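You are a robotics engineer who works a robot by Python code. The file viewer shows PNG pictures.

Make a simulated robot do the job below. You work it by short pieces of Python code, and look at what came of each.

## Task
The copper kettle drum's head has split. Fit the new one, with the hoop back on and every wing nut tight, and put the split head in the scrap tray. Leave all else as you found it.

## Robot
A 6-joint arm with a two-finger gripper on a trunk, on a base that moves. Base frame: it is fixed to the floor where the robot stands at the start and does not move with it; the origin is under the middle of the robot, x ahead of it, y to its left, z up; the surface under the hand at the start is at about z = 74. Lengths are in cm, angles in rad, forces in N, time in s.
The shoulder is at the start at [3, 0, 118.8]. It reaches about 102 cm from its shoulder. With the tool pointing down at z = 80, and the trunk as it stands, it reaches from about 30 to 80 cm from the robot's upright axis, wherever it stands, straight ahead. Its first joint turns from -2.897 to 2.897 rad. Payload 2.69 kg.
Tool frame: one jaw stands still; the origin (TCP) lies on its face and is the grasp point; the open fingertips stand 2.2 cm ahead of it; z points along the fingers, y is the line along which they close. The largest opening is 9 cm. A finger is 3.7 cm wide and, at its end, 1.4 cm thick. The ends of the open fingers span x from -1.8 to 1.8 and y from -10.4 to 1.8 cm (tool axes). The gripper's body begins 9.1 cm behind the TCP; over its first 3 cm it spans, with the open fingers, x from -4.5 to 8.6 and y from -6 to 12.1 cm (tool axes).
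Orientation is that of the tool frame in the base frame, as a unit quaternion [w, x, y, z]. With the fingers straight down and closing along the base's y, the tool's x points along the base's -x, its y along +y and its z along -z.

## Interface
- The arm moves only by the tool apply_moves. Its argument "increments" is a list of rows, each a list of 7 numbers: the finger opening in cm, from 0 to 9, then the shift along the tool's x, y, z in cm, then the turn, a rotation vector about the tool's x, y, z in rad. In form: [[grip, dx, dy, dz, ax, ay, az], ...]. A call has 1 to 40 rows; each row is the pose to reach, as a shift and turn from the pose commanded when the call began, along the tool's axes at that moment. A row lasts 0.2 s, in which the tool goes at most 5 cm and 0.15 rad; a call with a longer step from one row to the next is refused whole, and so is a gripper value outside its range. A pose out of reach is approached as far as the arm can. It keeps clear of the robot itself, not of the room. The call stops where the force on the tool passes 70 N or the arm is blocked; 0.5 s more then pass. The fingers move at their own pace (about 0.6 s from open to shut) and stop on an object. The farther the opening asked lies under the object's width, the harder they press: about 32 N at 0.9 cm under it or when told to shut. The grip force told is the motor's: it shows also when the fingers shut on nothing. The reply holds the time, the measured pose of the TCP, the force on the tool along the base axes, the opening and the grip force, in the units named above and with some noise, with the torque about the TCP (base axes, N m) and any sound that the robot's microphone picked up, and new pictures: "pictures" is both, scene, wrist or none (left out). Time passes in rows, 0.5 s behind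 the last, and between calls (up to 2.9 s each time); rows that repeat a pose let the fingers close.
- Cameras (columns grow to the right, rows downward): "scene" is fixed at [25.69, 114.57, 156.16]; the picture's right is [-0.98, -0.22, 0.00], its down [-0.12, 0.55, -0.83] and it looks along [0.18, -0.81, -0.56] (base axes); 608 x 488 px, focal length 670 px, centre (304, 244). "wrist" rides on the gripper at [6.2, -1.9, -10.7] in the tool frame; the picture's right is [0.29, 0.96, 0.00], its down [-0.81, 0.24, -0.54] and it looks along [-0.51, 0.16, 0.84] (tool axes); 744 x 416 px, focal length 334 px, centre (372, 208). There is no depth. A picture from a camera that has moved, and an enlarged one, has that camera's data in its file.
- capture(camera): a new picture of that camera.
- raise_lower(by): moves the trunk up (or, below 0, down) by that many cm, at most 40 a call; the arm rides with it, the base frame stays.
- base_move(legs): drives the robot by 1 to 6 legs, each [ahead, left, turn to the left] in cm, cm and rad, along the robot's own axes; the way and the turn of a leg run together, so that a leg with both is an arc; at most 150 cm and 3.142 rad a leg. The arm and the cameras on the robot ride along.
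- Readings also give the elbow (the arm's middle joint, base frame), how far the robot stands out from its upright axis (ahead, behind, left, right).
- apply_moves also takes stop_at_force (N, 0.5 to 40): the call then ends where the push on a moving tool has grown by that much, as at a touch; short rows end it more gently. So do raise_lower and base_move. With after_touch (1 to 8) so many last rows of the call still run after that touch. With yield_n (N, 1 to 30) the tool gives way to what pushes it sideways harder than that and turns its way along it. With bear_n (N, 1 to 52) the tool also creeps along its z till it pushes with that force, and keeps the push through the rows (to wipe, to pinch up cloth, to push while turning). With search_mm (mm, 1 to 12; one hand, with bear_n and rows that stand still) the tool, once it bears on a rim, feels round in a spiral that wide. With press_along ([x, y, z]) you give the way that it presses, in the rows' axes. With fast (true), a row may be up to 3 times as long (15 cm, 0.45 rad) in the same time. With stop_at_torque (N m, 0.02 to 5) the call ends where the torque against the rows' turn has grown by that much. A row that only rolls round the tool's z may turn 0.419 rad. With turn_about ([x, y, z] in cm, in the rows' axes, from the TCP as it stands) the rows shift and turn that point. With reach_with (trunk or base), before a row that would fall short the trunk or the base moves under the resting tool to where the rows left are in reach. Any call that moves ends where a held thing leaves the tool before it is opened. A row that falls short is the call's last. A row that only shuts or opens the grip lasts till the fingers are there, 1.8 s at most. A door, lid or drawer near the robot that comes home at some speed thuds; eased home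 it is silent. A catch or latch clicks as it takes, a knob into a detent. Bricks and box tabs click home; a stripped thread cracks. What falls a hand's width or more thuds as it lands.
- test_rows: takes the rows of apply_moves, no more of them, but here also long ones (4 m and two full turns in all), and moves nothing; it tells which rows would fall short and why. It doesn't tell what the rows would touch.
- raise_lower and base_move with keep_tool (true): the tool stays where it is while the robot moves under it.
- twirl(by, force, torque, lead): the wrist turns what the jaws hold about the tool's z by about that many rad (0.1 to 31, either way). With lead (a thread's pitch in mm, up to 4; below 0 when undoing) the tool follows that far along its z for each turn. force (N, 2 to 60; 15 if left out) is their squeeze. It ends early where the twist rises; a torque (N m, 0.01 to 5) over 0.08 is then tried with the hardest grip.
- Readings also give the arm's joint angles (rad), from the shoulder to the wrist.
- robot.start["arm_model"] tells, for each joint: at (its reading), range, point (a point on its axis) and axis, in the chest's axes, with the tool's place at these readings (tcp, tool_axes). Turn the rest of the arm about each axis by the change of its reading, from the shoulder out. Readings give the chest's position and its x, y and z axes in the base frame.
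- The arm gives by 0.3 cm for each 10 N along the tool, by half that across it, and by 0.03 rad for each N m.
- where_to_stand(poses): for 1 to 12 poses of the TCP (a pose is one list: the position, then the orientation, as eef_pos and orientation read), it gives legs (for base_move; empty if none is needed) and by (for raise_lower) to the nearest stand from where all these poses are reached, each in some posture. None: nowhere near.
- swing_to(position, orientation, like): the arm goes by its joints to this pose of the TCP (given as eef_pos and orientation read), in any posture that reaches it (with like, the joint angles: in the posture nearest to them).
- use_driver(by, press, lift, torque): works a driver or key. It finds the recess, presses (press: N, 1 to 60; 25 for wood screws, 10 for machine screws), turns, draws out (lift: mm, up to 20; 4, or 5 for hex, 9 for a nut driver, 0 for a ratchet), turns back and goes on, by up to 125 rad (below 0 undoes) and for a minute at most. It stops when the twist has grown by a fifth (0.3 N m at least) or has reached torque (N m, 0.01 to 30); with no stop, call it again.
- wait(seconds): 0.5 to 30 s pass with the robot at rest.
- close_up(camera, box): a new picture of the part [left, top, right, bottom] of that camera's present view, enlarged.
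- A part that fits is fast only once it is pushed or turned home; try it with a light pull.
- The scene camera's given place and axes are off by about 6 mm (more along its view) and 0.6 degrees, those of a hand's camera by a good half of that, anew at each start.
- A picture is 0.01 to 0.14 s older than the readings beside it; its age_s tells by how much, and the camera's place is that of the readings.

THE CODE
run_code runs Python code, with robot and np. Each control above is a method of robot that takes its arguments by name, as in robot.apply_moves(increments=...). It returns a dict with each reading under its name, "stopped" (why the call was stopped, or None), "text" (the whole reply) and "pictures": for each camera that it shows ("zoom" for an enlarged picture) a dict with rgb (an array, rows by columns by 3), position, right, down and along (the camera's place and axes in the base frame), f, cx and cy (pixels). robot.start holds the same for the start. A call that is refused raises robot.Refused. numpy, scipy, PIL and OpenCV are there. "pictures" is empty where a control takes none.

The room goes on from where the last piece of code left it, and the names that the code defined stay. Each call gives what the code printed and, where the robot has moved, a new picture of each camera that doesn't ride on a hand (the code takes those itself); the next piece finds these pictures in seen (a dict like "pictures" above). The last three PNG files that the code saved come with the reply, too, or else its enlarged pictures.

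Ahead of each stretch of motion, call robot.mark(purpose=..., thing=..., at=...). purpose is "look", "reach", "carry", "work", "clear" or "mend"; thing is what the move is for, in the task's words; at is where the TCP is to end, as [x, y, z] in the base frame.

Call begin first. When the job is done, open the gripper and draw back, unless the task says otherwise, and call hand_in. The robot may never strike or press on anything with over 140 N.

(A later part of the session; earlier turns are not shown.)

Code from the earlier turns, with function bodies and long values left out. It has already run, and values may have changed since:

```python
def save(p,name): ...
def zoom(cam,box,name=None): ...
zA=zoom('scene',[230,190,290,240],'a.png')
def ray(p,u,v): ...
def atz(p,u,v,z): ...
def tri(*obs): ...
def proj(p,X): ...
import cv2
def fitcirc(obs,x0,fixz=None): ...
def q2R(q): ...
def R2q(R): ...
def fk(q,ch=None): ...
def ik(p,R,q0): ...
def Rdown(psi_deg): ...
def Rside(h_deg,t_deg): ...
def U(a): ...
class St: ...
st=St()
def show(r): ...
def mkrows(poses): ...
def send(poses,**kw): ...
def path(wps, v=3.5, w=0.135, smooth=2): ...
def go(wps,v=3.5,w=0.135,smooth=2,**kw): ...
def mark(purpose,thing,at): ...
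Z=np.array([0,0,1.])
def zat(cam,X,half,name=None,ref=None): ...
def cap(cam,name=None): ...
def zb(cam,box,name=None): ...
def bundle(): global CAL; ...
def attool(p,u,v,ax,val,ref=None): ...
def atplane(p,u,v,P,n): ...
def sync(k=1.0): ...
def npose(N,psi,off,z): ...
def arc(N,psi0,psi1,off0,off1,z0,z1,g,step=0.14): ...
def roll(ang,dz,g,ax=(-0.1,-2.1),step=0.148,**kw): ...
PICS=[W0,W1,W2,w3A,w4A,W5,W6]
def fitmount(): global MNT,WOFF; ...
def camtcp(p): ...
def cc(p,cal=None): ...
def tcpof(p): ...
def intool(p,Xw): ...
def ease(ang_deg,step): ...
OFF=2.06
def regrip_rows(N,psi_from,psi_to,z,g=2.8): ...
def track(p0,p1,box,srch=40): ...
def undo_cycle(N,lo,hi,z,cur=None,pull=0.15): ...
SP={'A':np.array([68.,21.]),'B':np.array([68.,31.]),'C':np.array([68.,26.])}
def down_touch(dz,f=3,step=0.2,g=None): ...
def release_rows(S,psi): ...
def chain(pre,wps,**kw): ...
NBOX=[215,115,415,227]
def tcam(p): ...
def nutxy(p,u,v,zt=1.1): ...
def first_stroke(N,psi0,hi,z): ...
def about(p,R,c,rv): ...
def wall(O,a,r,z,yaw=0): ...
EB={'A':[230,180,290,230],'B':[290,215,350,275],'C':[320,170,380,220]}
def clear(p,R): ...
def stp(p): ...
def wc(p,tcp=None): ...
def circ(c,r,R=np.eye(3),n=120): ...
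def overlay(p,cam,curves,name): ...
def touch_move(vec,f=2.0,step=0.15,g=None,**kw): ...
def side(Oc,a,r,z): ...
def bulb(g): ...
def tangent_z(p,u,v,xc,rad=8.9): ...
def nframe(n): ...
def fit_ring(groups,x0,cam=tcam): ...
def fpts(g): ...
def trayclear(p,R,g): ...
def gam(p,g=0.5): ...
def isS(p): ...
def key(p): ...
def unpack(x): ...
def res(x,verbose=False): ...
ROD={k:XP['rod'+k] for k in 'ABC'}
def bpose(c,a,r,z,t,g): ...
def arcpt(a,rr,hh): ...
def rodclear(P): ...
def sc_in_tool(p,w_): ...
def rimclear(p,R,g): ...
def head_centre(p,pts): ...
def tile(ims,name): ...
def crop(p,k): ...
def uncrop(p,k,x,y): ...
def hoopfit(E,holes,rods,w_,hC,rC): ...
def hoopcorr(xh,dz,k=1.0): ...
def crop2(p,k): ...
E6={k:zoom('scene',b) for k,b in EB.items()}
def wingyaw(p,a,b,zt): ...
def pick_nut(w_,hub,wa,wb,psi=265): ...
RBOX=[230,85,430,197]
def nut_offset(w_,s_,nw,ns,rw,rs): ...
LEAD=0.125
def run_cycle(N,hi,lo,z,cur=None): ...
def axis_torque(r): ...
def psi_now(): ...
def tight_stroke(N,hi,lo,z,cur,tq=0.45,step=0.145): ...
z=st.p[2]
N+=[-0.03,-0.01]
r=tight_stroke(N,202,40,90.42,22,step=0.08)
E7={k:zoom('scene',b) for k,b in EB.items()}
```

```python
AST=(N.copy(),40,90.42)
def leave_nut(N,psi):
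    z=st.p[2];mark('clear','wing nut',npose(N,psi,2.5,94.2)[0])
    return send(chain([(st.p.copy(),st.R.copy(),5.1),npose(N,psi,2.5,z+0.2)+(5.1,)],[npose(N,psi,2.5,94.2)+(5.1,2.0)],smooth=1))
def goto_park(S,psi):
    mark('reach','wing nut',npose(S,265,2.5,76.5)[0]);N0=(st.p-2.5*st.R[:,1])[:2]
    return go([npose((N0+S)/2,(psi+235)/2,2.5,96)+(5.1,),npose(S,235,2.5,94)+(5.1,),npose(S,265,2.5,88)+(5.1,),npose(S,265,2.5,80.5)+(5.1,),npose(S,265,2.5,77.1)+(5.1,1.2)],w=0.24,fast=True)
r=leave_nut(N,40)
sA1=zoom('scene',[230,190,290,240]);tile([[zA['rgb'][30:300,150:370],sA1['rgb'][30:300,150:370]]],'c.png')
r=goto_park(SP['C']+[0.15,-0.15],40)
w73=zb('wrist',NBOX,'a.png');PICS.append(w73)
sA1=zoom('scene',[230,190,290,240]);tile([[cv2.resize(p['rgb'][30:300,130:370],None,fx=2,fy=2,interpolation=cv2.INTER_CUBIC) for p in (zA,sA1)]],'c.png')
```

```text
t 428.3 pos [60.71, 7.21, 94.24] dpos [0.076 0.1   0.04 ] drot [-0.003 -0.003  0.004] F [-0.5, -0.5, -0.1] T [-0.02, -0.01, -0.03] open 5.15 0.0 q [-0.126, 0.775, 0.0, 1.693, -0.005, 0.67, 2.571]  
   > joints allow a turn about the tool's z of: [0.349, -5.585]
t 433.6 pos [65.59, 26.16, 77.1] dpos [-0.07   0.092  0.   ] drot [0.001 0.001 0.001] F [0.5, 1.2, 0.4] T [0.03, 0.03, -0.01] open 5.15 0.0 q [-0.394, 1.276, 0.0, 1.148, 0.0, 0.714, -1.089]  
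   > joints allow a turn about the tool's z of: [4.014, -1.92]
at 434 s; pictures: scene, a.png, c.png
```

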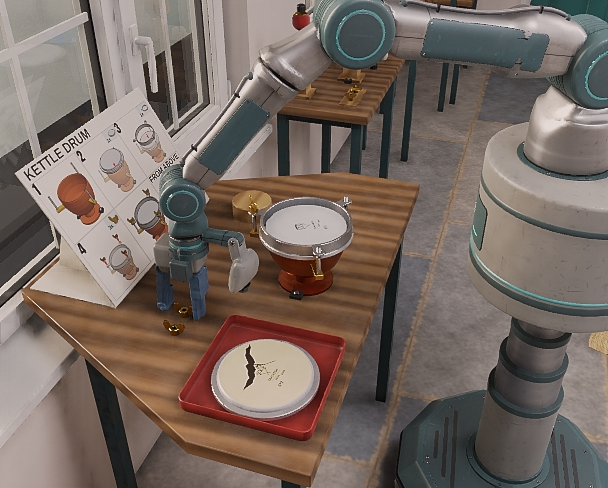

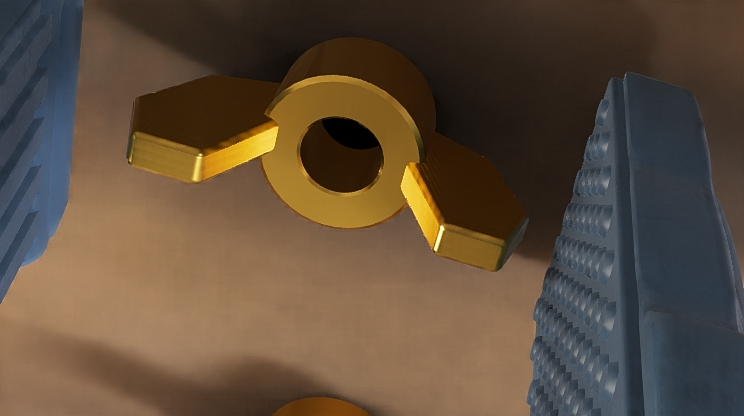

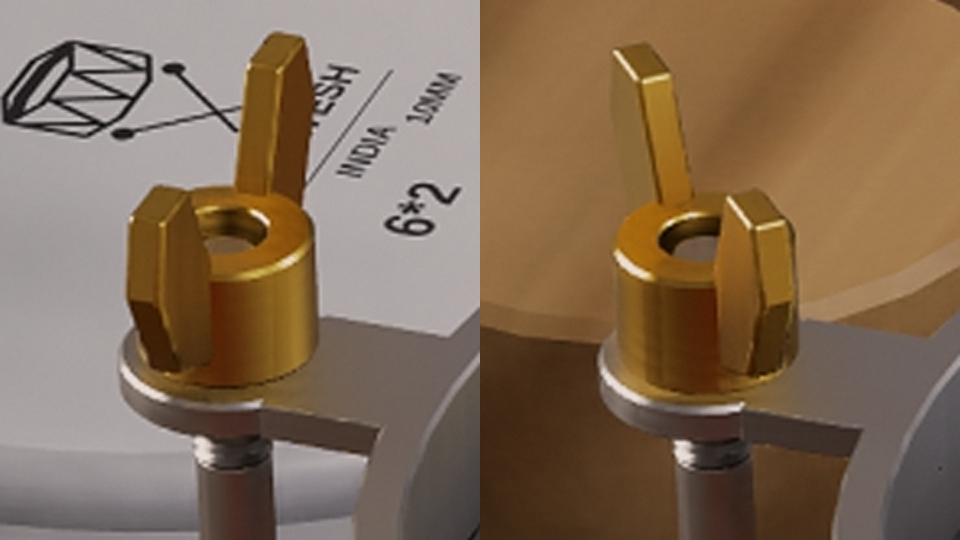

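```python
ps=pick_nut(w73,(342,154),(166,160),(470,249))
NC=ROD['C'][:2].copy()
mark('carry','wing nut',npose(NC,265,OFF,91.0)[0])
r=go([(st.p+1.2*Z,None,None,1.0),(st.p+[-1,-1,17],None,None),npose([58,15],265,OFF,97)+(None,),npose(NC,265,OFF,96)+(None,),npose(NC,265,OFF,94.3)+(None,1.0)],smooth=3)
w74=zb('wrist',RBOX,'b.png');PICS.append(w74);s74=zat('scene',ROD['C']+1.5*Z,30,'c.png')
```

```text
zt 1.6901350019688408 N [68.168 25.834] yaw -2.2205764462301842
t 434.7 pos [66.15, 26.14, 76.22] dpos [ 0.026  0.047 -0.27 ] drot [-0.001  0.004  0.003] F [0.0, -0.5, 0.7] T [-0.02, 0.01, 0.0] open 3.85 31.8 q [-0.394, 1.302, 0.0, 1.112, -0.002, 0.731, -1.054]  
   > joints allow a turn about the tool's z of: [4.014, -1.92]
t 439.2 pos [40.27, 1.55, 94.26] dpos [-0.04  -0.038 -0.04 ] drot [-0.003  0.003 -0.002] F [-0.8, 0.6, 0.0] T [0.0, 0.02, -0.01] open 3.85 31.8 q [-0.044, 0.483, 0.0, 2.361, -0.01, 0.298, -1.429]  
   > joints allow a turn about the tool's z of: [4.363, -1.571]
at 439 s; pictures: scene, b.png, c.png
```

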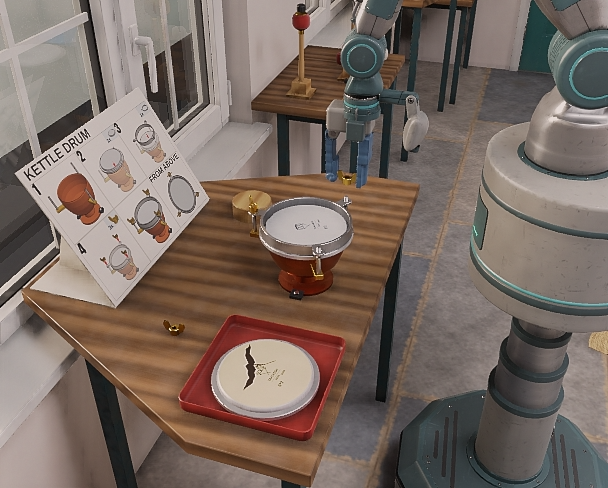

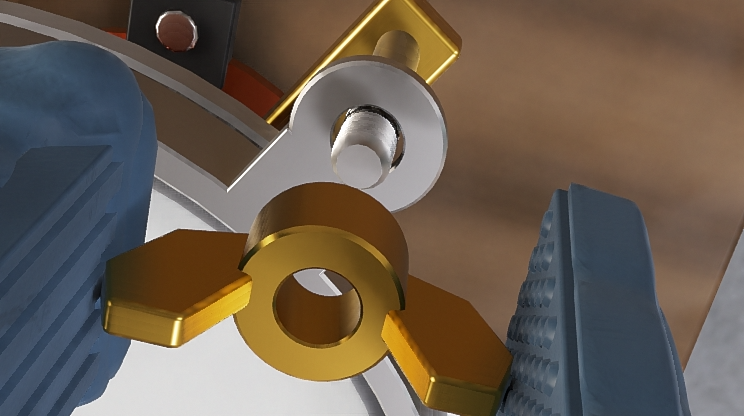

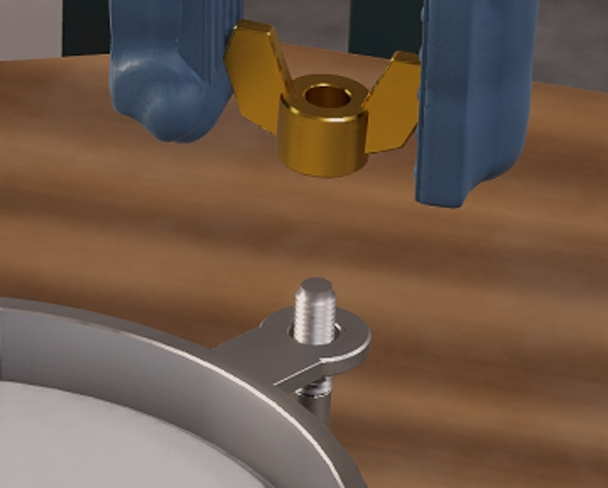

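```python
d=nut_offset(w74,s74,(318,308),(327,96),(358,166),(316,285))
w74b=zb('wrist',NBOX,'b.png');s74b=zat('scene',ROD['C']+4.2*Z,15,'c.png')
```

```text
stereo [-0.069  0.033  4.196] [0.009, 0.009] [0.002, 0.002] mono [-0.069  0.055  4.15 ] in hand [-0.011 -2.002  1.05 ] [ 0.009 -2.01   1.001]
at 439 s; pictures: b.png, c.png
```

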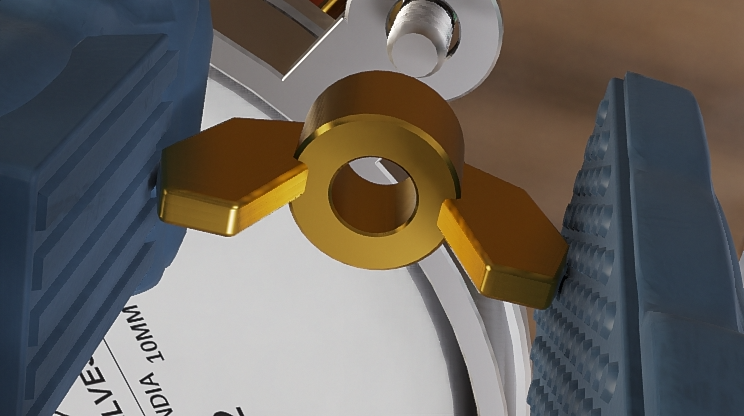

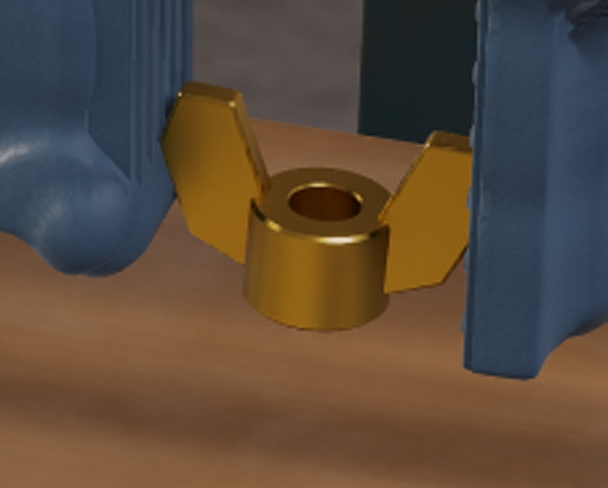

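```python
a1=tri((wc(w74b),199,216),(cc(s74b),211,90));a2=tri((wc(w74b),520,287),(cc(s74b),459,140));h0=tri((wc(w74b),373,196),(cc(s74b),325,201));print(a1,a2,h0)
wv=a1[0]-a2[0];up=(a1[0]+a2[0])/2-h0[0];print(wv,up,np.degrees(np.arctan2(wv[2],np.linalg.norm(wv[:2]))))
print(proj(cc(s74b),h0[0]-1.36*Z))
```

```text
(array([43.749,  1.248, 94.519]), [0.011, 0.011]) (array([40.684,  1.512, 94.347]), [0.003, 0.003]) (array([42.294,  1.373, 93.246]), [0.003, 0.003])
[ 3.065 -0.264  0.173] [-0.077  0.007  1.187] 3.2152645504148327
[321.357 299.48 ]
at 439 s; pictures: none, as the robot has not moved
```

```python
p,R=about(st.p,st.R,h0[0],U(85)*np.radians(3.2))
p=p-np.r_[d[:2],d[2]-1.36-0.3]
r=go([(p,R,None,0.9)],smooth=1)
s75=zat('scene',ROD['C']+1.5*Z,30,'c.png');w75=zb('wrist',RBOX,'b.png');PICS.append(w75)
```

```text
t 440.4 pos [40.38, 1.62, 91.81] dpos [-0.06   0.07  -0.064] drot [-0.001 -0.001 -0.   ] F [0.0, 0.3, 0.0] T [0.03, 0.02, 0.0] open 3.85 32.0 q [-0.038, 0.564, 0.0, 2.32, 0.016, 0.309, -1.459]  
   > joints allow a turn about the tool's z of: [4.363, -1.571]
at 440 s; pictures: scene, c.png, b.png
```

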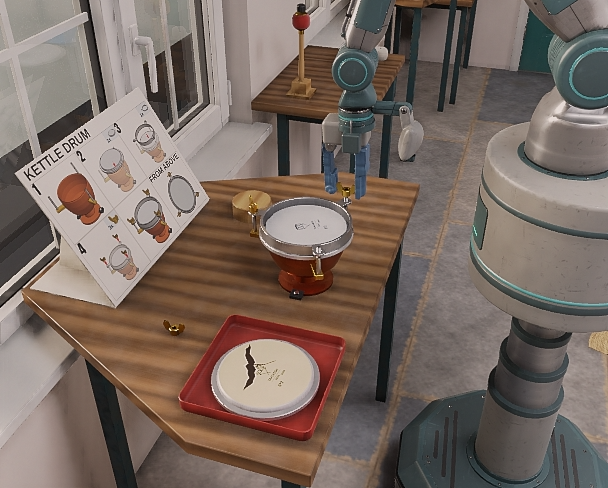

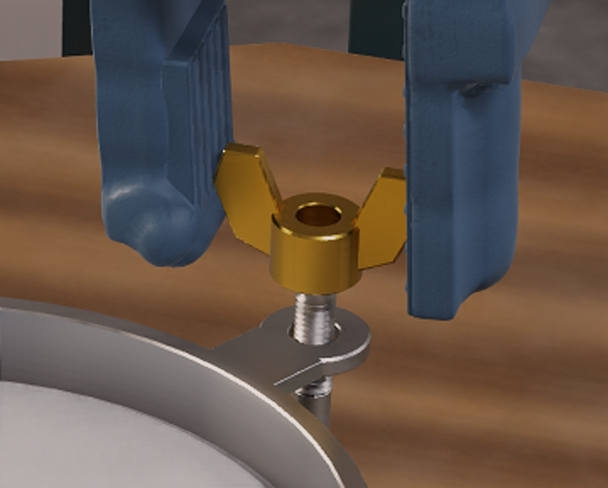

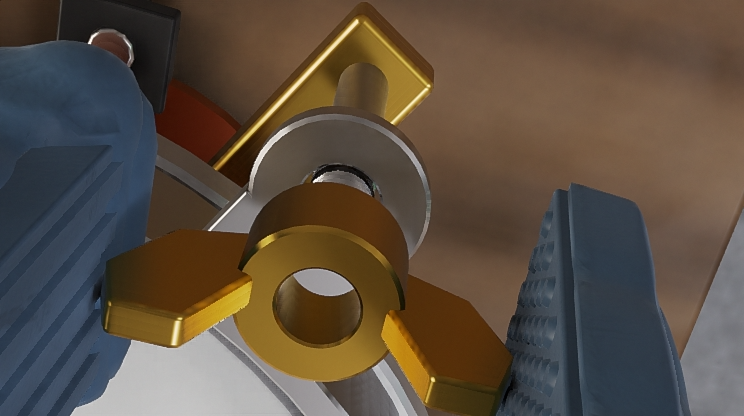

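```python
def start_nut(k,inhand):
    r=touch_move(-1.25*Z,f=3.0,step=0.12)
    s_=zat('scene',ROD[k]+1.5*Z,30,'a.png')
    top=st.p+st.R@np.array(inhand);print('nut top',top)
    assert r['stopped'] and top[2]<90.15
    N=top[:2]+np.array(r['contact_force'][:2])/100;p0,R0=st.p.copy(),st.R.copy();rows=[]
    for f_ in np.linspace(0,1,23)[1:]:
        p,R=about(p0,R0,top,-np.pi*f_*Z);rows.append((p+f_*np.r_[N-top[:2],0]-Z*(0.0625*f_+0.07*min(1,4*f_)),R,2.8))
    mark('work','wing nut',npose(N,85,OFF,90.4)[0])
    r=send(rows,stop_at_torque=0.35);assert not r['stopped']
    r=send([(st.p+0.22*Z,st.R,2.8)])
    return N,top[2]-0.0625,s_,r
N,ztop,s76,r=start_nut('C',[0,-2.06,1.0])
s77=zat('scene',ROD['C']+1.5*Z,30,'c.png');w77=zb('wrist',NBOX,'b.png');print(track(s76,s77,(275,228,358,290)))
```

```text
t 442.6 pos [40.36, 1.5, 90.97] dpos [-0.08  -0.05   0.346] drot [-0.001 -0.001 -0.   ] F [-0.1, 0.2, -0.9] T [-0.03, 0.07, 0.01] open 3.85 31.7 q [-0.037, 0.586, 0.0, 2.318, 0.016, 0.288, -1.463] STOP stopped in row 8: the force on the tool changed by as much as was asked; the commanded pose now lies on the row's line, as far along as the tool got
   > joints allow a turn about the tool's z of: [4.363, -1.571]
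   > stopped in row 8: the force on the tool changed by as much as was asked; the commanded pose now lies on the row's line, as far along as the tool got
nut top [42.434  1.375 89.857]
t 447.3 pos [44.38, 1.28, 90.93] dpos [-0.046  0.077  0.093] drot [ 0.004 -0.002 -0.   ] F [-4.0, 4.2, 1.6] T [0.04, -0.05, -0.07] open 3.85 31.6 q [-0.03, 0.602, 0.0, 2.276, -0.009, 0.204, 1.696]  
   > joints allow a turn about the tool's z of: [1.222, -4.712]
t 447.6 pos [44.38, 1.28, 90.93] dpos [-0.046  0.077 -0.127] drot [ 0.005 -0.004 -0.   ] F [-1.4, 4.2, -6.5] T [0.05, -0.14, -0.04] open 3.85 31.6 q [-0.03, 0.6, 0.0, 2.279, -0.007, 0.202, 1.696]  
   > joints allow a turn about the tool's z of: [1.222, -4.712]
(array([-0.188,  2.938]), np.float32(0.88834786))
at 448 s; pictures: scene, a.png, c.png, b.png
```

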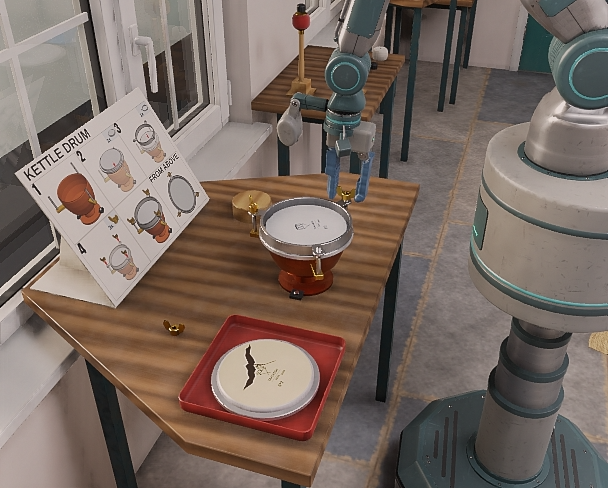

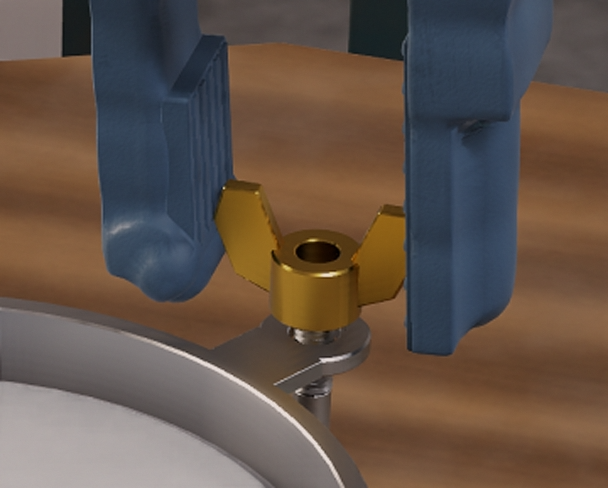

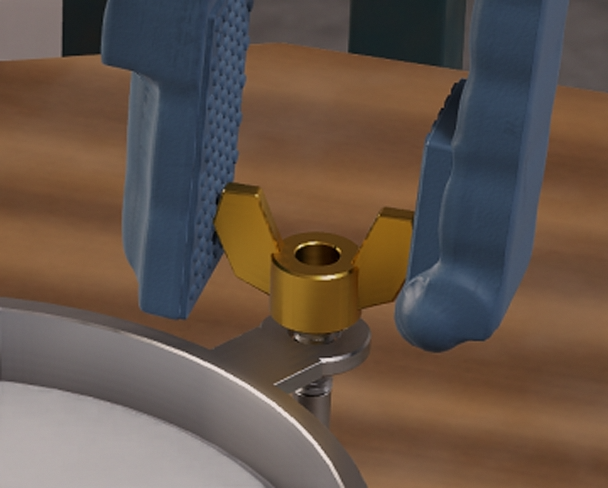

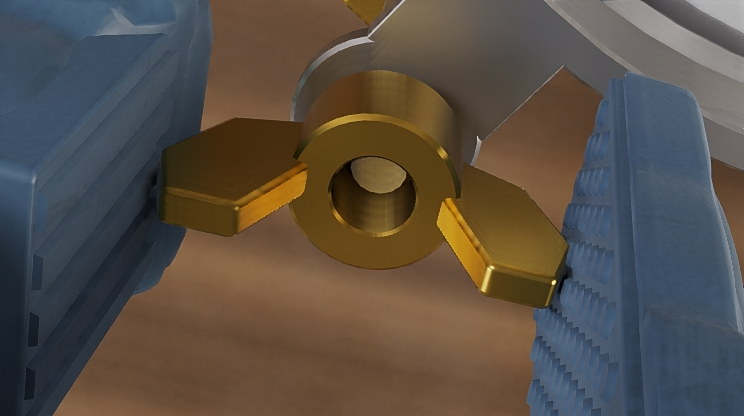

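```python
N=N+[-0.03,0.04];zg=ztop+1.1;nC=0.5
for i in range(6):
    r=run_cycle(N,265,85,zg);zg-=LEAD/2;nC+=0.5
    sn=zat('scene',ROD['C']+1.5*Z,30,'c.png');print(nC,track(s77,sn,(275,231,358,293)),axis_torque(r))
    if r['stopped'] or abs(r['opening']-3.9)>0.2 or axis_torque(r)>0.15: break
    N+=np.array(r['contact_force'][:2])/200
else:
    for i in range(2):
        r=tight_stroke(N,265,85,max(zg,90.45),85);zg-=LEAD/2;nC+=0.5
        sn=zat('scene',ROD['C']+1.5*Z,30,'c.png');print(nC,track(s77,sn,(275,231,358,293)))
        if r['stopped'] or axis_torque(r)>0.15: break
w78=zb('wrist',NBOX,'a.png');E8={k:zoom('scene',b) for k,b in EB.items()}
tile([[crop2(E[k],k) for k in 'ABC'] for E in (E6,E8)],'b.png')
```

```text
t 454.1 pos [44.42, 1.26, 90.91] dpos [-0.035  0.022  0.078] drot [ 0.001 -0.004 -0.003] F [-3.4, -0.3, 0.9] T [-0.04, -0.08, 0.0] open 3.98 32.2 q [-0.03, 0.614, 0.0, 2.239, -0.005, 0.281, 1.696]  
   > joints allow a turn about the tool's z of: [1.222, -4.712]
1.0 (array([0.312, 2.688]), np.float32(0.9616915)) -0.012260871456252964
t 460.9 pos [44.34, 1.11, 90.73] dpos [-0.098 -0.126 -0.039] drot [-0.    -0.006 -0.002] F [0.5, -3.2, -0.3] T [-0.06, -0.07, 0.02] open 3.91 31.5 q [-0.028, 0.616, 0.0, 2.241, 0.002, 0.276, 1.684]  
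   > joints allow a turn about the tool's z of: [1.222, -4.712]
1.5 (array([0.312, 5.438]), np.float32(0.9407109)) -0.044771450347906985
t 467.6 pos [44.34, 1.11, 90.76] dpos [-0.1   -0.11   0.053] drot [-0.    -0.006 -0.007] F [-4.2, -0.1, 0.0] T [-0.07, -0.36, 0.06] open 3.97 32.3 q [-0.03, 0.616, 0.0, 2.239, -0.003, 0.279, 1.696]  
   > joints allow a turn about the tool's z of: [1.222, -4.712]
2.0 (array([-0.188,  8.438]), np.float32(0.97501874)) 0.05040712405940362
t 474.1 pos [44.4, 1.23, 90.81] dpos [-0.019  0.01   0.166] drot [-0.    -0.006  0.001] F [0.9, -3.1, 0.0] T [-0.1, -0.1, 0.08] open 3.97 32.0 q [-0.028, 0.618, 0.0, 2.241, -0.002, 0.274, 1.688]  
   > joints allow a turn about the tool's z of: [1.222, -4.712]
2.5 (array([-0.312, 11.312]), np.float32(0.93756473)) 0.017998874050402708
t 480.6 pos [44.41, 1.25, 90.77] dpos [-0.014  0.046  0.188] drot [ 0.001 -0.004  0.004] F [-1.5, -2.0, 0.2] T [0.04, -0.29, 0.04] open 3.97 31.8 q [-0.028, 0.62, 0.0, 2.241, 0.0, 0.274, 1.682]  
   > joints allow a turn about the tool's z of: [1.222, -4.712]
3.0 (array([-0.312, 13.938]), np.float32(0.93752116)) -0.003736334012282558
t 486.6 pos [44.42, 1.24, 90.66] dpos [0.004 0.046 0.141] drot [ 0.005 -0.006 -0.002] F [0.5, -1.3, 0.3] T [0.03, -0.32, 0.03] open 3.97 31.6 q [-0.028, 0.62, 0.0, 2.241, 0.009, 0.272, 1.677]  
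   > joints allow a turn about the tool's z of: [1.222, -4.712]
3.5 (array([-0.438, 16.688]), np.float32(0.9395089)) 0.00421961013540393
t 489.9 pos [40.39, 1.6, 90.76] dpos [0.076 0.053 0.241] drot [0.002 0.004 0.001] F [2.7, 0.4, 1.0] T [0.01, 0.13, 0.07] open 4.0 32.5 q [-0.042, 0.583, 0.0, 2.353, 0.005, 0.208, -1.449]  
   > joints allow a turn about the tool's z of: [4.363, -1.571]
t 494.6 pos [44.47, 1.16, 90.56] dpos [ 0.051 -0.028  0.103] drot [ 0.005 -0.009 -0.002] F [-0.9, -2.4, 0.4] T [0.05, -0.36, 0.05] open 3.96 32.0 q [-0.026, 0.621, 0.0, 2.243, 0.016, 0.267, 1.672]  
   > joints allow a turn about the tool's z of: [1.222, -4.712]
psi 84.89562394532197 torque -0.0008677333441974855
4.0 (array([-0.438, 19.562]), np.float32(0.90688384))
t 497.8 pos [40.44, 1.5, 90.56] dpos [ 0.126 -0.047  0.103] drot [-0.003  0.003 -0.002] F [2.3, -0.1, 0.5] T [0.0, 0.12, 0.05] open 3.96 31.6 q [-0.045, 0.586, 0.0, 2.351, -0.012, 0.206, -1.426]  
   > joints allow a turn about the tool's z of: [4.363, -1.571]
t 502.6 pos [44.34, 1.15, 90.46] dpos [-0.079 -0.038  0.066] drot [ 0.001 -0.004  0.001] F [-0.9, -2.3, 0.1] T [0.04, -0.31, 0.15] open 3.96 32.1 q [-0.03, 0.625, 0.0, 2.239, 0.0, 0.269, 1.686]  
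   > joints allow a turn about the tool's z of: [1.222, -4.712]
psi 85.05627909320768 torque 0.10118442773387151
4.5 (array([-0.562, 22.312]), np.float32(0.87903595))
at 503 s; pictures: scene, c.png, a.png, b.png
```

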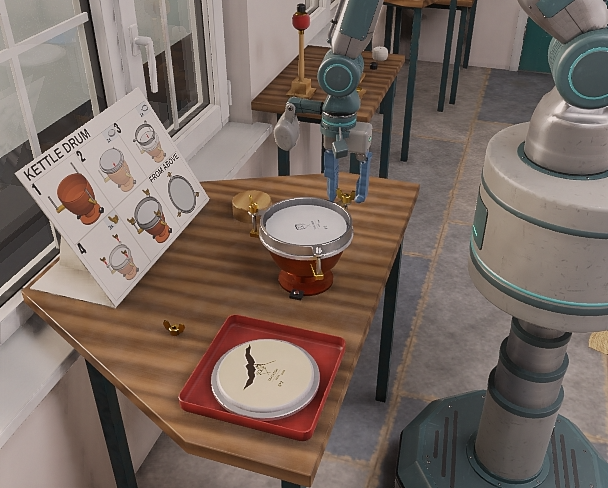

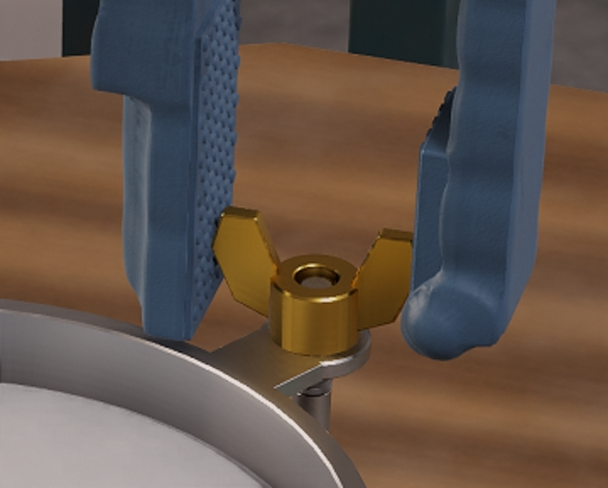

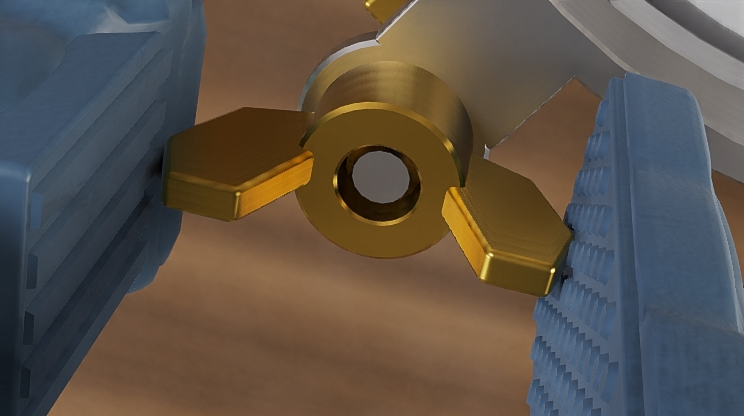

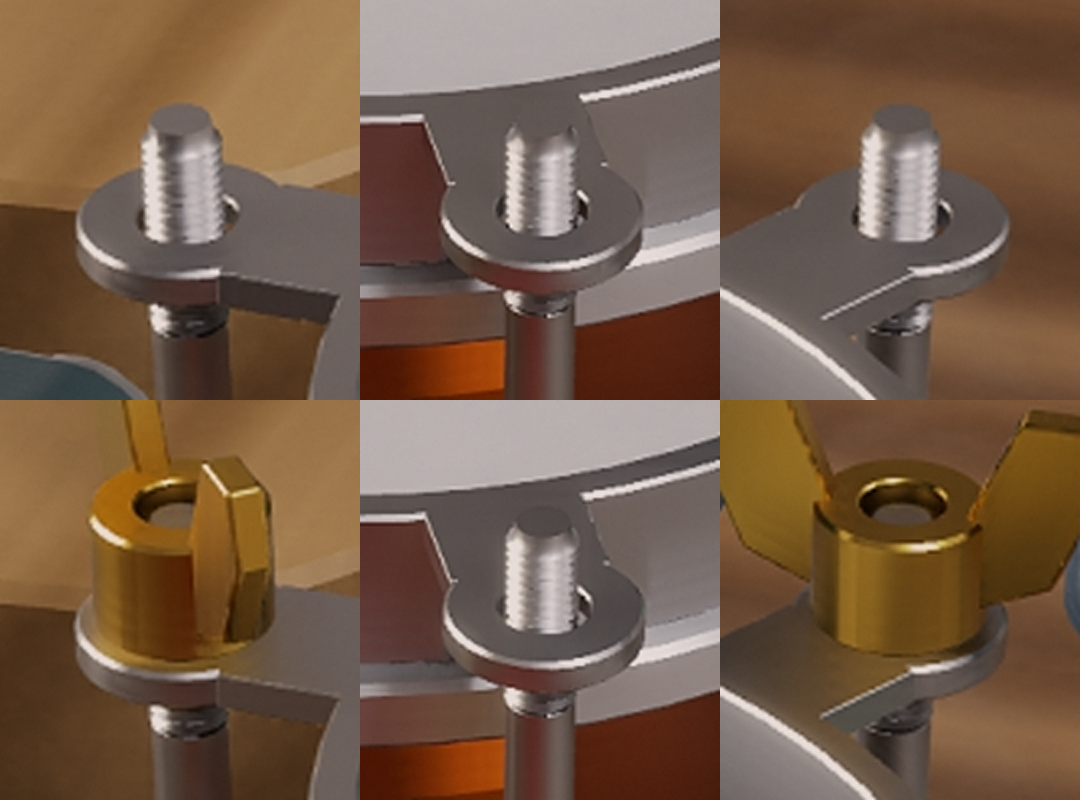

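```python
z=st.p[2]
r=send(arc(N,85,20,OFF,OFF,z,z-0.01,2.8,0.06),stop_at_torque=0.45);print('psi',psi_now(),'torque',axis_torque(r))
w79=zb('wrist',NBOX,'a.png');E9={k:zoom('scene',b) for k,b in EB.items()}
tile([[crop2(E[k],k) for k in 'ABC'] for E in (E8,E9)],'b.png')
```

```text
t 507.5 pos [42.79, -0.41, 90.28] dpos [-0.281  0.159 -0.104] drot [-0.008 -0.003 -0.003] F [-5.0, 7.6, -2.8] T [-0.15, -0.09, -0.12] open 3.31 18.0 q [0.007, 0.614, 0.0, 2.283, -0.024, 0.239, 2.813]  
   > joints allow a turn about the tool's z of: [0.175, -5.76]
psi 19.81029840070336 torque -0.16324166630188186
at 508 s; pictures: scene, a.png, b.png
```

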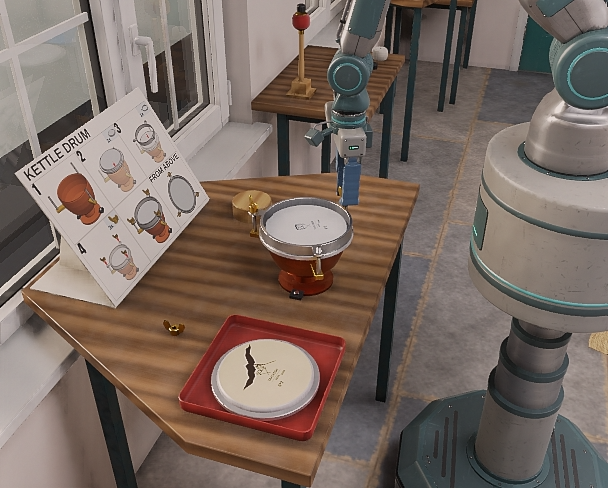

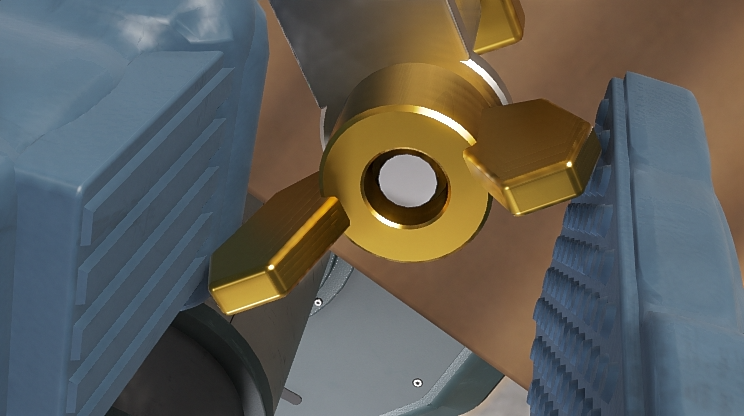

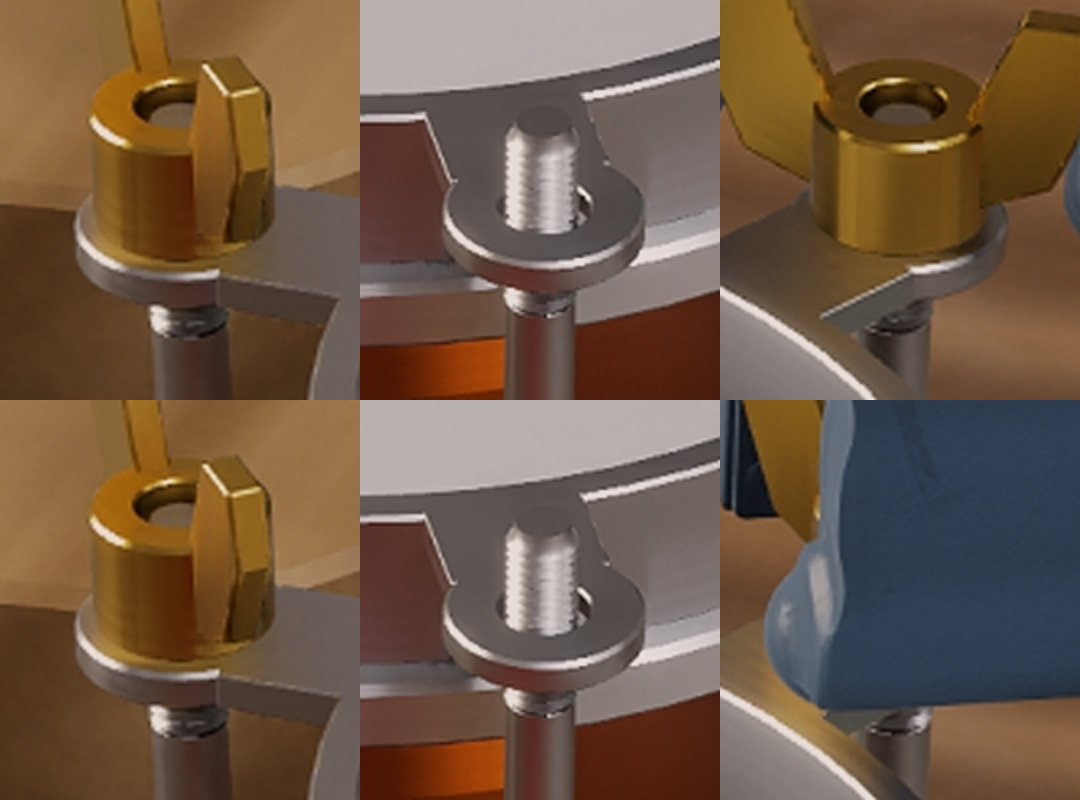

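```python
yw=wingyaw(w79,(247,290),(543,188),1.1);pn=20+yw;print(yw,pn)
NCc=N.copy()
def final_tighten(N,pn,cur,z=90.45,tq=0.65,span=50):
    ps=pn+90-36
    rows=[]
    if st.g<5: rows.append((st.p.copy(),st.R.copy(),5.1))
    if abs(ps-cur)>8:
        for k in ease(ps-cur,0.35): rows.append(npose(N,cur+(ps-cur)*k,2.5,z)+(5.1,))
    rows+=[npose(N,ps,1.9,z)+(5.1,),npose(N,ps,1.38,z)+(4.0,),npose(N,ps,1.38,z)+(2.6,)]
    mark('reach','wing nut',rows[-1][0]);r=send(rows,fast=True)
    return ps,r
ps,r=final_tighten(N,pn,20)
w80=zb('wrist',NBOX,'a.png');s80=zat('scene',ROD['C']+1.5*Z,30,'c.png')
```

```text
36.962130866969645 56.962130866969645
t 512.0 pos [43.63, 1.87, 90.53] dpos [-0.025  0.009  0.08 ] drot [ 0.     0.    -0.002] F [1.0, -0.2, 0.1] T [0.03, -0.01, -0.05] open 2.58 0.0 q [-0.047, 0.616, 0.0, 2.258, -0.009, 0.264, 1.264]  
   > joints allow a turn about the tool's z of: [1.745, -4.189]
at 512 s; pictures: scene, a.png, c.png
```

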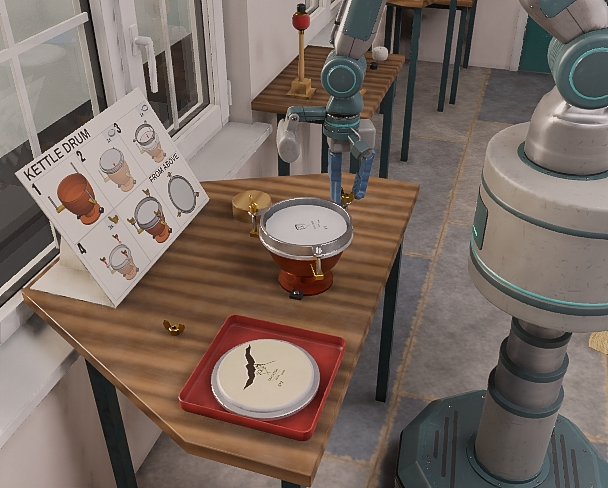

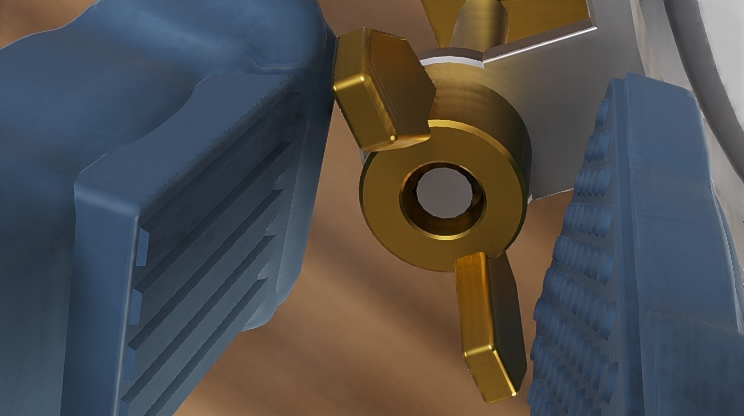

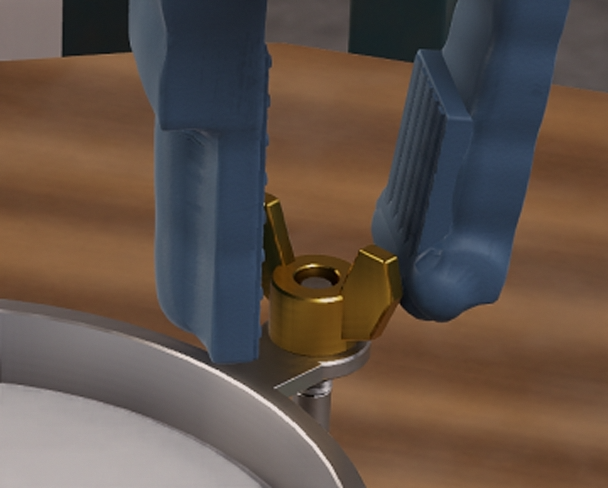

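```python
print('nut at',ps+wingyaw(w80,(366,113),(489,375),1.15))
mark('work','wing nut',npose(N,ps-35,1.38,90.45)[0])
r=send(arc(N,ps,ps-50,1.38,1.38,90.45,90.45,2.6,0.05),stop_at_torque=0.68);print('psi',psi_now(),'torque',axis_torque(r))
w81=zb('wrist',NBOX,'a.png');s81=zat('scene',ROD['C']+1.5*Z,30,'c.png')
```

```text
nut at 56.485370851121964
t 518.2 pos [44.0, 1.41, 90.48] dpos [0.427 0.713 0.03 ] drot [-0.008 -0.01   0.171] F [0.0, 10.1, 0.0] T [-0.1, -0.1, 0.21] open 3.08 13.7 q [-0.035, 0.62, 0.0, 2.257, -0.023, 0.251, 1.96] STOP stopped in row 17: the torque grew by the amount asked; the commanded pose is now the measured one
   > joints allow a turn about the tool's z of: [1.047, -4.887]
   > stopped in row 17: the torque grew by the amount asked; the commanded pose is now the measured one
psi 70.78093571865631 torque 0.40645284046318875
at 518 s; pictures: scene, a.png, c.png
```

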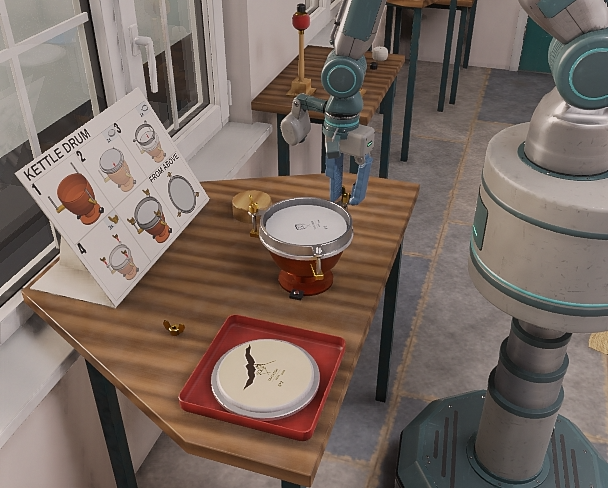

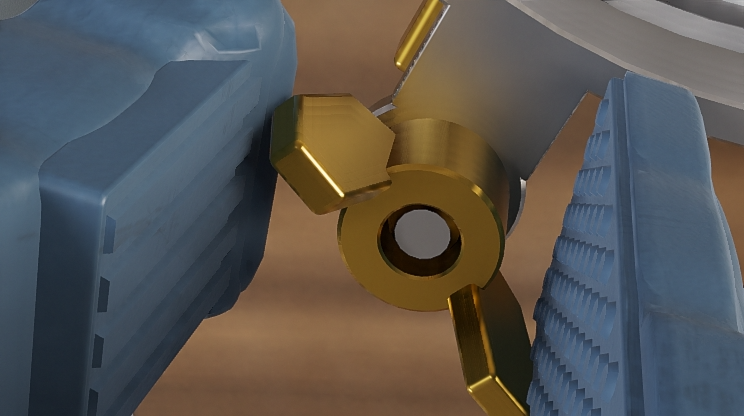

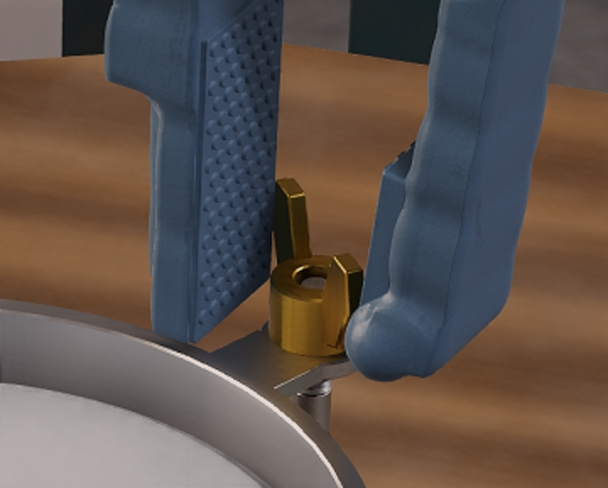

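```python
pnC=psi_now()+wingyaw(w81,(306,180),(503,408),1.15);print('nut at',pnC)
NCc=ROD['C'][:2].copy()
r=leave_nut(NCc,72)
r=goto_park(SP['B']+[0.15,-0.15],72)
w82=zb('wrist',NBOX,'a.png');PICS.append(w82);E10={k:zoom('scene',b) for k,b in EB.items()}
tile([[crop2(E[k],k) for k in 'ABC'] for E in (E8,E10)],'b.png')
```

```text
nut at 30.91928604377855
t 521.4 pos [44.74, 0.19, 94.19] dpos [ 0.    -0.446 -0.01 ] drot [ 0.008 -0.001 -0.002] F [-0.1, -0.1, 0.3] T [0.01, 0.01, 0.02] open 5.1 0.0 q [-0.003, 0.538, 0.0, 2.234, 0.019, 0.367, 1.874]  
   > joints allow a turn about the tool's z of: [1.047, -4.887]
t 526.9 pos [65.82, 30.77, 77.31] dpos [ 0.16  -0.298  0.21 ] drot [ 0.     0.003 -0.006] F [0.2, 1.0, 0.2] T [-0.02, -0.04, 0.0] open 5.1 0.0 q [-0.456, 1.319, 0.0, 1.035, 0.003, 0.787, -1.023]  
   > joints allow a turn about the tool's z of: [4.014, -1.92]
at 527 s; pictures: scene, a.png, b.png
```

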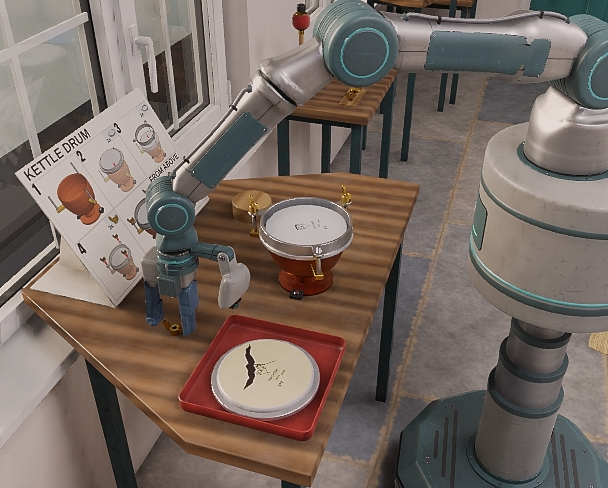

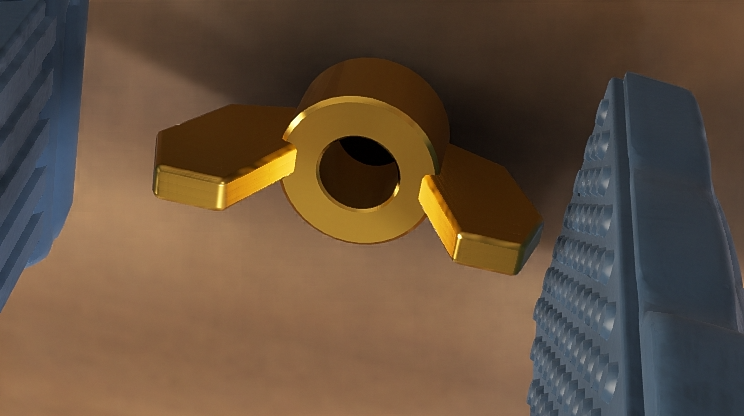

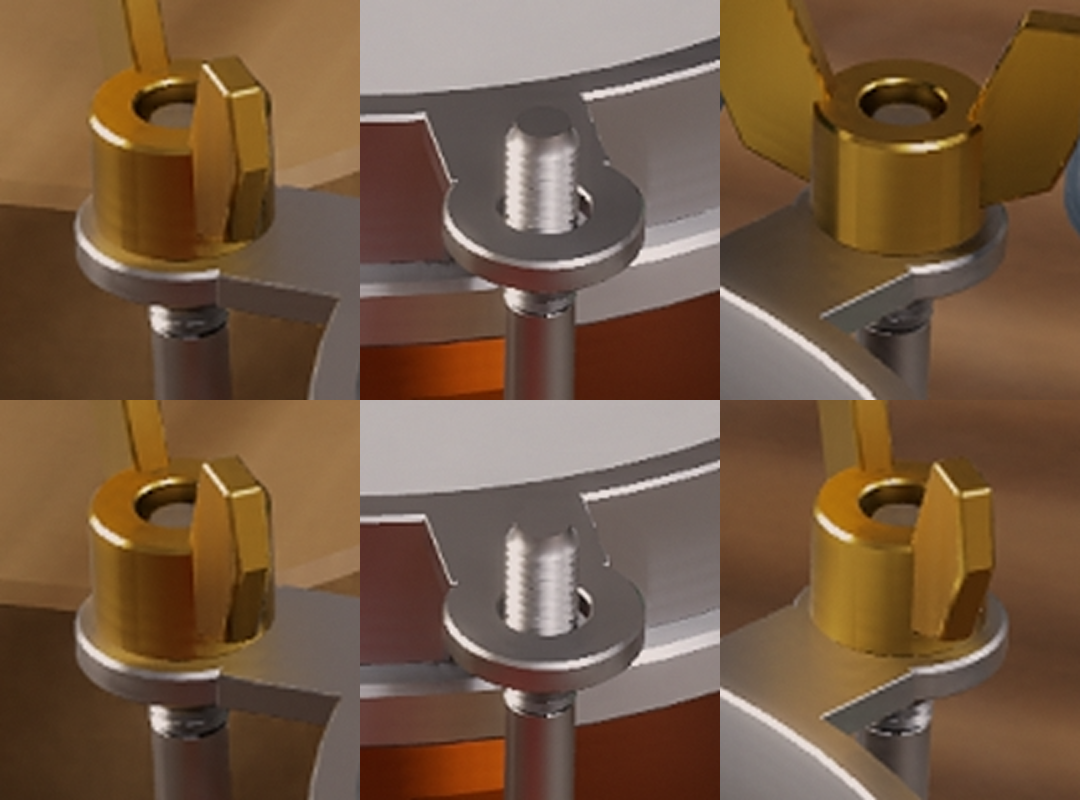

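```python
sync(0.7);st.p=stp(w82)
ps=pick_nut(w82,(358,173),(188,187),(487,253))
NB=ROD['B'][:2].copy()
mark('carry','wing nut',npose(NB,265,OFF,91.0)[0])
r=go([(st.p+1.2*Z,None,None,1.0),(st.p+[-2,-1,14],None,None),npose([56,26],265,OFF,96.5)+(None,),npose(NB,265,OFF,96)+(None,),npose(NB,265,OFF,94.4)+(None,1.0)],smooth=3)
w83=zb('wrist',RBOX,'a.png');PICS.append(w83);w83b=zb('wrist',NBOX,'b.png');s83=zat('scene',ROD['B']+2.0*Z,32,'c.png')
```

```text
zt 1.9961690678293138 N [68.177 30.865] yaw 2.19835470062324
t 528.0 pos [66.08, 30.97, 76.37] dpos [-0.04   0.004 -0.07 ] drot [-0.001  0.001 -0.002] F [-1.0, 0.0, 1.1] T [0.0, -0.02, 0.0] open 3.92 31.7 q [-0.457, 1.347, 0.0, 1.004, 0.0, 0.787, -1.063]  
   > joints allow a turn about the tool's z of: [4.014, -1.92]
t 531.6 pos [42.0, 19.83, 94.38] dpos [-0.072 -0.032 -0.02 ] drot [ 0.003 -0.     0.001] F [0.0, 0.0, -0.6] T [0.0, 0.01, 0.0] open 3.92 32.3 q [-0.469, 0.559, 0.0, 2.175, 0.005, 0.403, -1.021]  
   > joints allow a turn about the tool's z of: [4.014, -1.92]
at 532 s; pictures: scene, a.png, b.png, c.png
```

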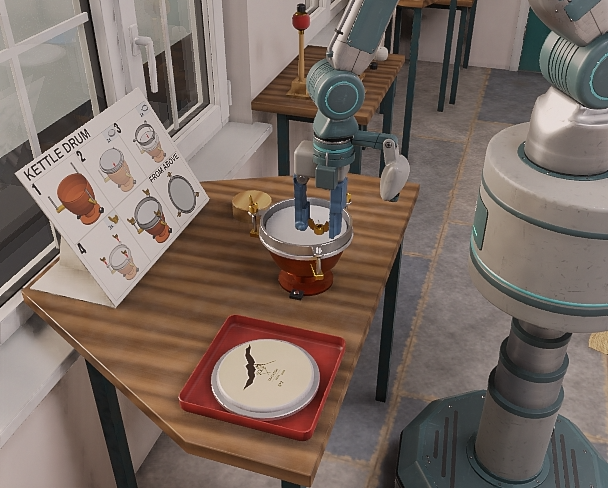

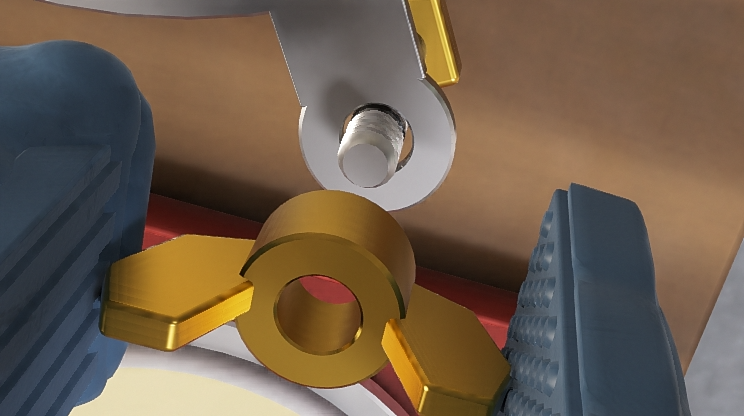

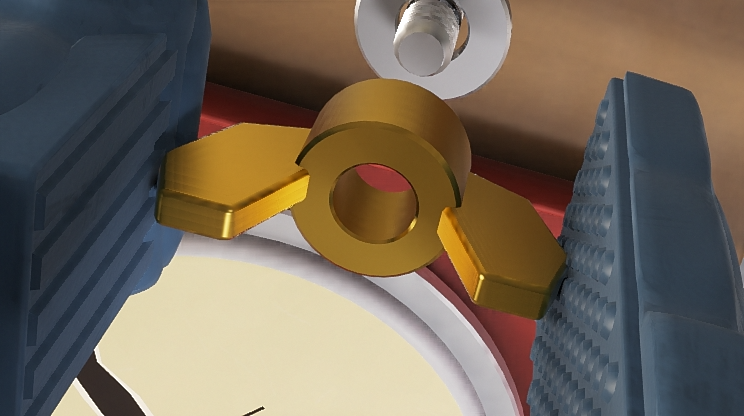

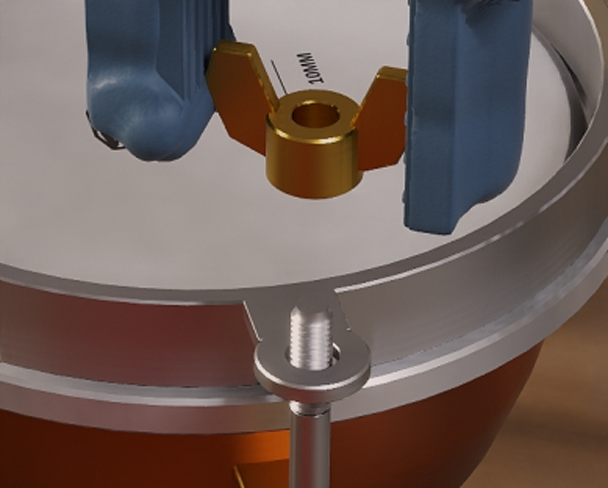

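```python
rs=proj(cc(s83),ROD['B']);print(rs)
d=nut_offset(w83,s83,(318,315),(316,115),(365,166),tuple(rs))
a1=tri((wc(w83b),194,220),(cc(s83),234,46));a2=tri((wc(w83b),511,299),(cc(s83),396,71));h0=tri((wc(w83b),374,203),(cc(s83),316,115))
wv=a1[0]-a2[0];tilt=np.degrees(np.arctan2(wv[2],np.linalg.norm(wv[:2])));print(wv,(a1[0]+a2[0])/2-h0[0],tilt)
p,R=about(st.p,st.R,h0[0],U(85)*np.radians(tilt if abs(tilt)>1.2 else 0))
p=p-np.r_[d[:2],d[2]-1.36-0.3]
r=go([(p,R,None,0.9)],smooth=1)
s84=zat('scene',ROD['B']+1.5*Z,30,'c.png');w84=zb('wrist',RBOX,'b.png');PICS.append(w84);print(proj(cc(s84),ROD['B']+1.66*Z))
```

```text
[311.145 304.151]
stereo [-0.03   0.084  4.271] [0.033, 0.033] [0.051, 0.051] mono [-0.007  0.092  4.252] in hand [-0.091 -1.987  1.05 ] [-0.105 -2.021  1.056]
[ 3.066 -0.228 -0.045] [0.021 0.009 1.223] -0.8408044522622408
t 532.8 pos [42.04, 19.69, 91.71] dpos [-0.062 -0.088 -0.079] drot [ 0.003 -0.003  0.001] F [0.0, -1.5, -0.8] T [0.01, 0.0, 0.02] open 3.92 31.5 q [-0.466, 0.621, 0.0, 2.171, 0.005, 0.344, -1.025]  
   > joints allow a turn about the tool's z of: [4.014, -1.92]
[313.037 209.237]
at 533 s; pictures: scene, c.png, b.png
```

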